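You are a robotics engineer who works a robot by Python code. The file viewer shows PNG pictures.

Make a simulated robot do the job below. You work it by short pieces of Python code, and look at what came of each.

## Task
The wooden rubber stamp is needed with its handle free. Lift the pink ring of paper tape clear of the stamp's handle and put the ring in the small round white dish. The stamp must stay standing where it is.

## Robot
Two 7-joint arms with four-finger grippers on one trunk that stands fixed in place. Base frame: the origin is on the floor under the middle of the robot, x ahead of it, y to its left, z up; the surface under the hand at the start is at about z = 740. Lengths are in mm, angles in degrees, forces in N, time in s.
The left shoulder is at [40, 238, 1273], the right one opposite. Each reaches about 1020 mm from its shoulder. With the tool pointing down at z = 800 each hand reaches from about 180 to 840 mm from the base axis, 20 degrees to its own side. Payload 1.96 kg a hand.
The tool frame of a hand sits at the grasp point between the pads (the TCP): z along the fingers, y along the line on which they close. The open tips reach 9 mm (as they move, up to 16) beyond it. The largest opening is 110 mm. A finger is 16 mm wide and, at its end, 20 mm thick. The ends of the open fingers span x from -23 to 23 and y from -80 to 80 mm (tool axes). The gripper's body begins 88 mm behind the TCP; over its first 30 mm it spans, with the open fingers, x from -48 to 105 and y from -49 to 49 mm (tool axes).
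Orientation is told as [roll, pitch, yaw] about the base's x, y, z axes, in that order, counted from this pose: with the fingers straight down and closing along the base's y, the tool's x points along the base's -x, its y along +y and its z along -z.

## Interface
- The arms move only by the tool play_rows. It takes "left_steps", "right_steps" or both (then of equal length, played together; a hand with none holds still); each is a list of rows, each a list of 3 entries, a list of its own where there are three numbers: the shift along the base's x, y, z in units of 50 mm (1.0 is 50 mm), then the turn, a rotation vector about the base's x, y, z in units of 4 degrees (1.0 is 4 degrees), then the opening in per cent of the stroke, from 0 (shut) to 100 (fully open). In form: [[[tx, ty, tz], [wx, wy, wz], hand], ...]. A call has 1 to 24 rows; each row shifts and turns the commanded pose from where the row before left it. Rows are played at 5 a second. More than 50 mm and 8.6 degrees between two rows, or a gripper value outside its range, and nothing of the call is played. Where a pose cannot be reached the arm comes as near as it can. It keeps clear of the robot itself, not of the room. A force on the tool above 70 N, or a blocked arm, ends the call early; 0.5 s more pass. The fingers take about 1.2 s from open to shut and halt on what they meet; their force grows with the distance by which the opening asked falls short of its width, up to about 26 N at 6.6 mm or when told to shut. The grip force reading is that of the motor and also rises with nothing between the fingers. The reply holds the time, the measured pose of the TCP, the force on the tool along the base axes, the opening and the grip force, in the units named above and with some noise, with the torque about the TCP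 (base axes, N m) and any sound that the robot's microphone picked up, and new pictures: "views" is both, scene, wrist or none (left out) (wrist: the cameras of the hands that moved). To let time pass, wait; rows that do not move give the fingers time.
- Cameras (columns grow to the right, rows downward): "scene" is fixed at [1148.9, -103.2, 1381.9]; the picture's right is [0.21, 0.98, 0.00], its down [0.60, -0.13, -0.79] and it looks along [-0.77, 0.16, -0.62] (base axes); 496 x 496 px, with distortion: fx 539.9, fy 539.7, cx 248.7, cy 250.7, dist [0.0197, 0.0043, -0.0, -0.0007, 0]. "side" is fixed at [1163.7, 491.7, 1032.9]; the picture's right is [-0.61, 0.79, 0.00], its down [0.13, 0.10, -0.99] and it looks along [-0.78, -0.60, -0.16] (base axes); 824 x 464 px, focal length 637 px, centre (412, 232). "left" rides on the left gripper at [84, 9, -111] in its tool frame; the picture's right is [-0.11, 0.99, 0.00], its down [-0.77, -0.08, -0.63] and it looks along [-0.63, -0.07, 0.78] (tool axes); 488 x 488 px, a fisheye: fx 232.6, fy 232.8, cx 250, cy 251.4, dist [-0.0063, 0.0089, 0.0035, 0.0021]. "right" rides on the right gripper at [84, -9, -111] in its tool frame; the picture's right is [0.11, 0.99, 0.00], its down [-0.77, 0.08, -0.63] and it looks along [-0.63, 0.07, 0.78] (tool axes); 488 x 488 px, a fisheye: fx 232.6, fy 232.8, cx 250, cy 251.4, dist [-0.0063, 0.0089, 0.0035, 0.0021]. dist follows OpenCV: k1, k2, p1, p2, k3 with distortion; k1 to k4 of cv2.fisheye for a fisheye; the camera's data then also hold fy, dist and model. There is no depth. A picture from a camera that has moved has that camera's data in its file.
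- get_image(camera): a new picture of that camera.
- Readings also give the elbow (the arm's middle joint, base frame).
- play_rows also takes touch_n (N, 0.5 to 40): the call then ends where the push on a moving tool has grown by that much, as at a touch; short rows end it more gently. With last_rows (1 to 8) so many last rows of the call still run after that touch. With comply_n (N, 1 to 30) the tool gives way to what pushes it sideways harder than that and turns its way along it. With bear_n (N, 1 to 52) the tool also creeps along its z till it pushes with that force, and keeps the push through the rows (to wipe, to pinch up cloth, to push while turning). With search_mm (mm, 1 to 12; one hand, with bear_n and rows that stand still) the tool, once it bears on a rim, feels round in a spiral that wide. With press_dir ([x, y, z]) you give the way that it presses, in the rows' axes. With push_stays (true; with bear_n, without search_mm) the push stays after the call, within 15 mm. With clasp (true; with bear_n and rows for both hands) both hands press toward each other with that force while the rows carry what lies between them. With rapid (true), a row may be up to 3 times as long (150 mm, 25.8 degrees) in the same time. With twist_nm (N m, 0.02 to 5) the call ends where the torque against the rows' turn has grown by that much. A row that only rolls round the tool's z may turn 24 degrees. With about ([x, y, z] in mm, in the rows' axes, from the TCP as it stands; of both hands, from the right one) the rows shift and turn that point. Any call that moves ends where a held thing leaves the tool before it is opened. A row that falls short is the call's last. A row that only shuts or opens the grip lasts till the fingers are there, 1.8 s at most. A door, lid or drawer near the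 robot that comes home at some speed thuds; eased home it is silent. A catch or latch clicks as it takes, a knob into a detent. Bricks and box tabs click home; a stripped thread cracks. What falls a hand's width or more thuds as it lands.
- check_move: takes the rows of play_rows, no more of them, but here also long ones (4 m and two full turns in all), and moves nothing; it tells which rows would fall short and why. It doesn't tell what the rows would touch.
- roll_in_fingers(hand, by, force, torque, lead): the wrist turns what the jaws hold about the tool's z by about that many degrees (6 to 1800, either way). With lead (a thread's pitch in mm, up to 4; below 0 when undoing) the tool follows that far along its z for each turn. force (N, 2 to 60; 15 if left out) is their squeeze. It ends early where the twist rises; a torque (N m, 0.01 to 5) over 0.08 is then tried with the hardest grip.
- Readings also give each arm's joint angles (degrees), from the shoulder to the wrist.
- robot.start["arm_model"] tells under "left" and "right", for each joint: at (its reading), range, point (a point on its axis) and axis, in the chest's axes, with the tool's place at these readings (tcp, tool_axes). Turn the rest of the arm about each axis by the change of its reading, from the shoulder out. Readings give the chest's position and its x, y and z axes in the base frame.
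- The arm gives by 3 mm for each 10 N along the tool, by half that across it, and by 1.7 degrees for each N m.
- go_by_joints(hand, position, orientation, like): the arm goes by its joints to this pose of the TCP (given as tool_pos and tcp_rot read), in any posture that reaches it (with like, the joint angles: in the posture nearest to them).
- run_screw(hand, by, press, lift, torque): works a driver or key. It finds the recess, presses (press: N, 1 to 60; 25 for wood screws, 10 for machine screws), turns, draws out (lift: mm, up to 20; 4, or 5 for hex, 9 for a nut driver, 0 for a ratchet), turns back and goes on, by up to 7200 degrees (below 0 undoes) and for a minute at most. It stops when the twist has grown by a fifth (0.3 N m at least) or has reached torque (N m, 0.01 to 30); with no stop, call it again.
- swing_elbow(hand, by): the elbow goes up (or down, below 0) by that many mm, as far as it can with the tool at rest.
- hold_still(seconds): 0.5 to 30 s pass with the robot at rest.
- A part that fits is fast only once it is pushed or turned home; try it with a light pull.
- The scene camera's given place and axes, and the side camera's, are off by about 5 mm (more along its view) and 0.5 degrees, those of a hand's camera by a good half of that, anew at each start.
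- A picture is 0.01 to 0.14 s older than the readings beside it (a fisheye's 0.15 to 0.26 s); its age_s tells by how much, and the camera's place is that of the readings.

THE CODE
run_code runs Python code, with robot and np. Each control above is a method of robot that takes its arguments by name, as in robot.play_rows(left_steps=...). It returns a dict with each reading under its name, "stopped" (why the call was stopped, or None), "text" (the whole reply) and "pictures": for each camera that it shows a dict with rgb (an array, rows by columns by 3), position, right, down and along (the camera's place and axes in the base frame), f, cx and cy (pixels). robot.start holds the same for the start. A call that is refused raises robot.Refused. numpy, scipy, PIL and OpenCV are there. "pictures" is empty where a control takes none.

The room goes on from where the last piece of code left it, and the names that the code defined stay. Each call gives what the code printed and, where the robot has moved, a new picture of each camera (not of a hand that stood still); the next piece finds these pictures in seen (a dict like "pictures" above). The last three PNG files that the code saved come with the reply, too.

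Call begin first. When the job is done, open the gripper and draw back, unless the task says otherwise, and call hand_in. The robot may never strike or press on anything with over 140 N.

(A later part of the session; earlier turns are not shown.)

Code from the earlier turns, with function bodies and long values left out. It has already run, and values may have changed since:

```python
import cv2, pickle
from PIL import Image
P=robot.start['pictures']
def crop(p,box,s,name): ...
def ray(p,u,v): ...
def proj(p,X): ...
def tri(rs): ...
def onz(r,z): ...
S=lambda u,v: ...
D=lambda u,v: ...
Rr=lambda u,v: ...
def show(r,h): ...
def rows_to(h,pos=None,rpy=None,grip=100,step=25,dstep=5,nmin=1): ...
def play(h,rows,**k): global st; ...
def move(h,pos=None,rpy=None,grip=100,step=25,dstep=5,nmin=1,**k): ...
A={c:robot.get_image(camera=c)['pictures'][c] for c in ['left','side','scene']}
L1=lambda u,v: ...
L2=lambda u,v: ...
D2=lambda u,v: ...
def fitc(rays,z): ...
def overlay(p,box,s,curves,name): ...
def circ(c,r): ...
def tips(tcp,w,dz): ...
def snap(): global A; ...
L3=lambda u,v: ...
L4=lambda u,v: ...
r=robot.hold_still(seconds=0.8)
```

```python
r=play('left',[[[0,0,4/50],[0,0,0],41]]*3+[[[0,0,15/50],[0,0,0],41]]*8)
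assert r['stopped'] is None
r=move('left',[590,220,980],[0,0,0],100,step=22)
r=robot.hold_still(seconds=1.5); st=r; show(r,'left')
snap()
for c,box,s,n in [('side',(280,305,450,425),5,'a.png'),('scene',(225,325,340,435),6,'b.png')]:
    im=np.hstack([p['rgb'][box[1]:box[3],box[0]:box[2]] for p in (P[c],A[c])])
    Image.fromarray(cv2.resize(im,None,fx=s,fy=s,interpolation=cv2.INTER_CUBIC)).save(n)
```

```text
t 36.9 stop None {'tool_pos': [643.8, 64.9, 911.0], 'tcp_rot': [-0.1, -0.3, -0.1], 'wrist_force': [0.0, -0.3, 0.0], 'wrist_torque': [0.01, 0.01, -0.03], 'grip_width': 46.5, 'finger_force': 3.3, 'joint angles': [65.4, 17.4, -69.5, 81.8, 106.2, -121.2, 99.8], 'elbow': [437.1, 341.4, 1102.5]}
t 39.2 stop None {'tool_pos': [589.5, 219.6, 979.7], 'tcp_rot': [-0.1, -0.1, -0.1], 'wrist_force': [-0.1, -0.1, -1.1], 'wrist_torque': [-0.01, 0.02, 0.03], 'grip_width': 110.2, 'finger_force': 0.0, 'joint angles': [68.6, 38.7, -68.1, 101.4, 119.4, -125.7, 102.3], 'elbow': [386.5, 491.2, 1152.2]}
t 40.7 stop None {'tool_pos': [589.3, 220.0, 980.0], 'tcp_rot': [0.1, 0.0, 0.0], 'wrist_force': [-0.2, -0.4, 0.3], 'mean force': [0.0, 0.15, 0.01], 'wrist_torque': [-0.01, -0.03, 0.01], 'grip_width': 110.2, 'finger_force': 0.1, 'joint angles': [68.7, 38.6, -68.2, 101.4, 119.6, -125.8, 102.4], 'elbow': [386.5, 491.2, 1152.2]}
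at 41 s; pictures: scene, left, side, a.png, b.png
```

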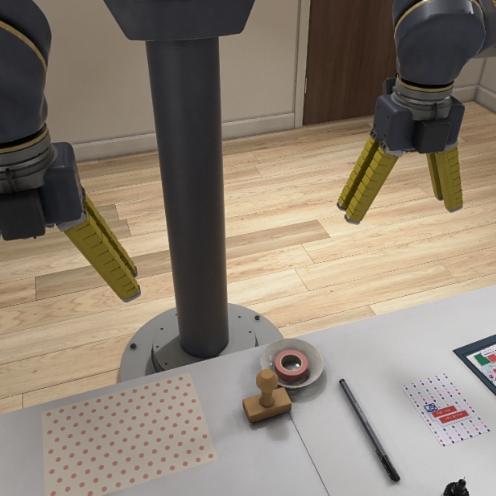

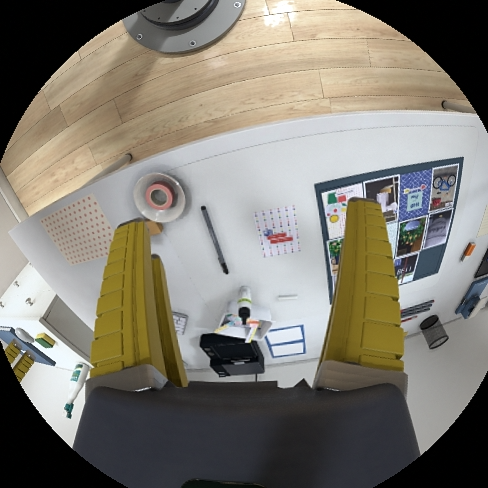

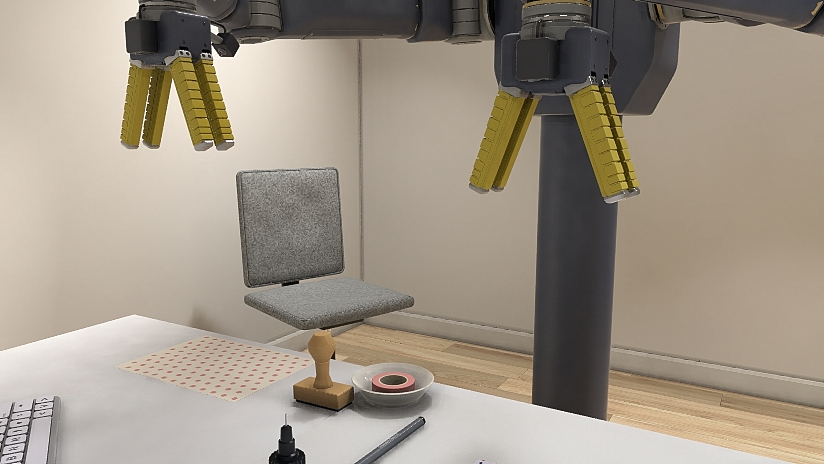

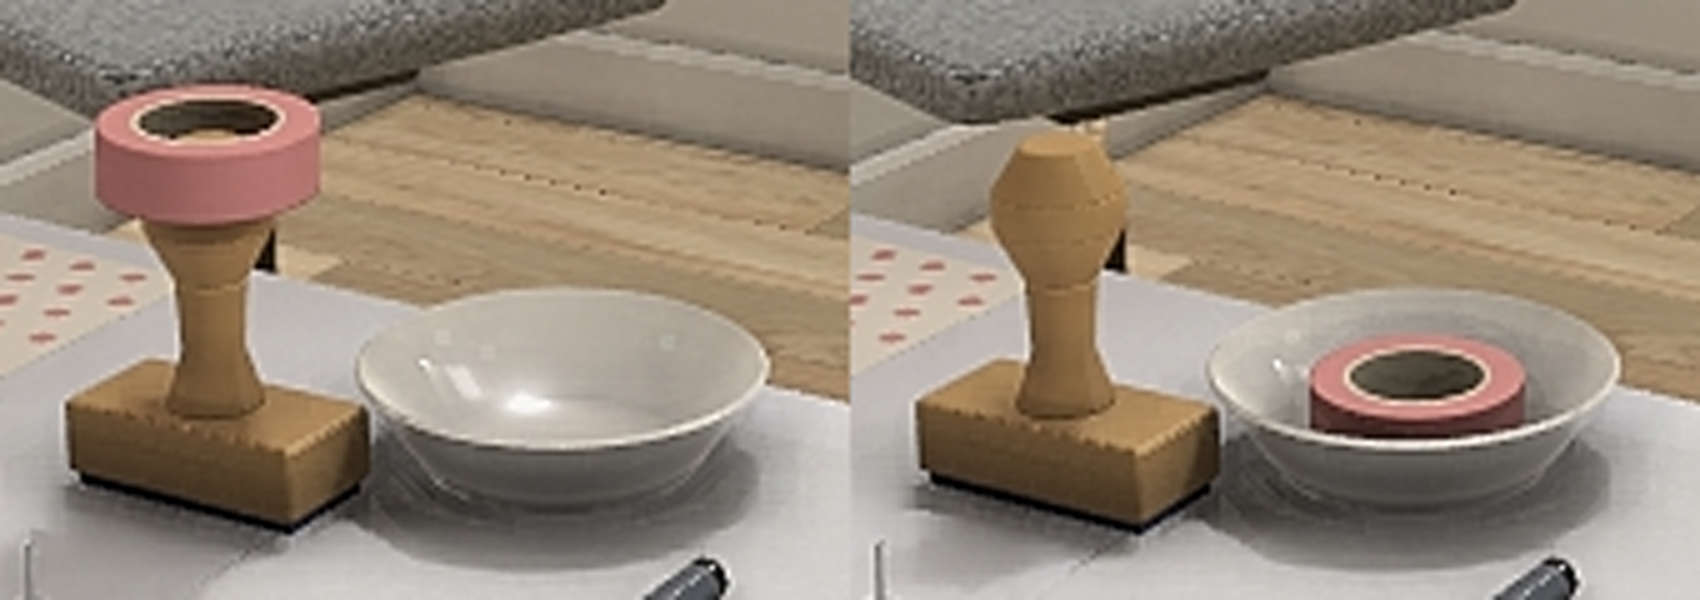

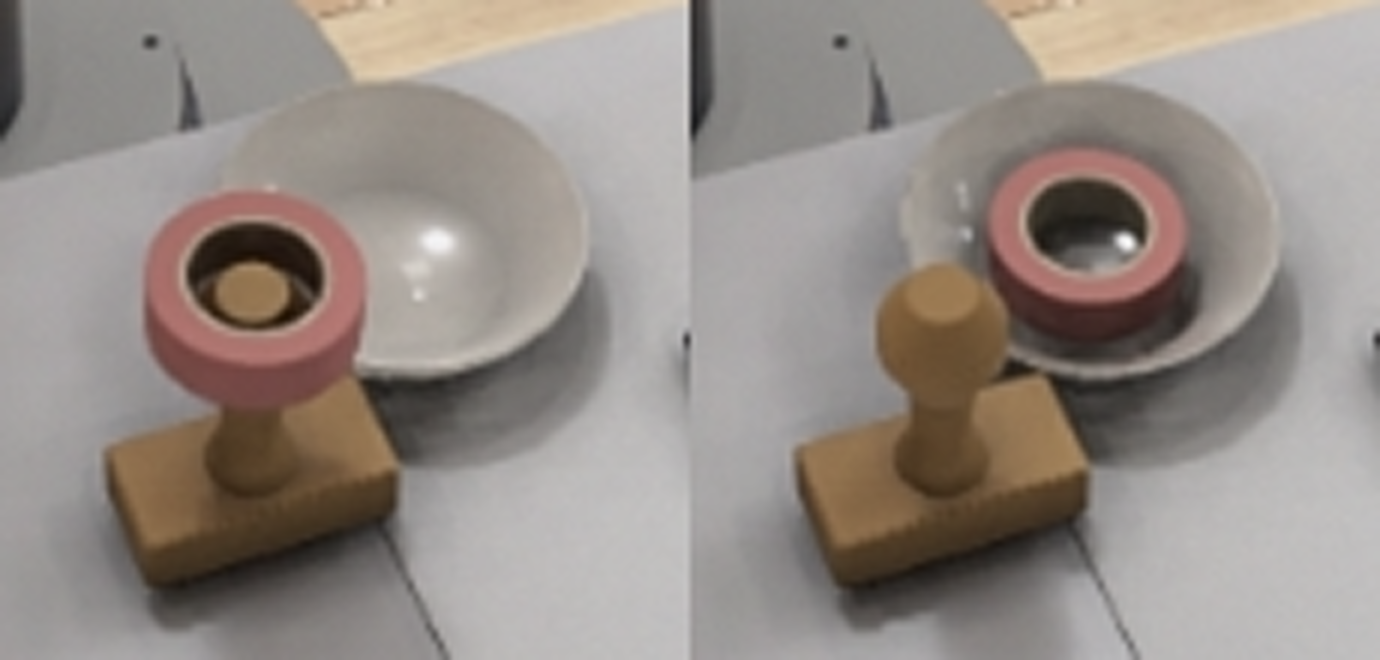

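Request:
hand_in()

```text
Handed in.
```

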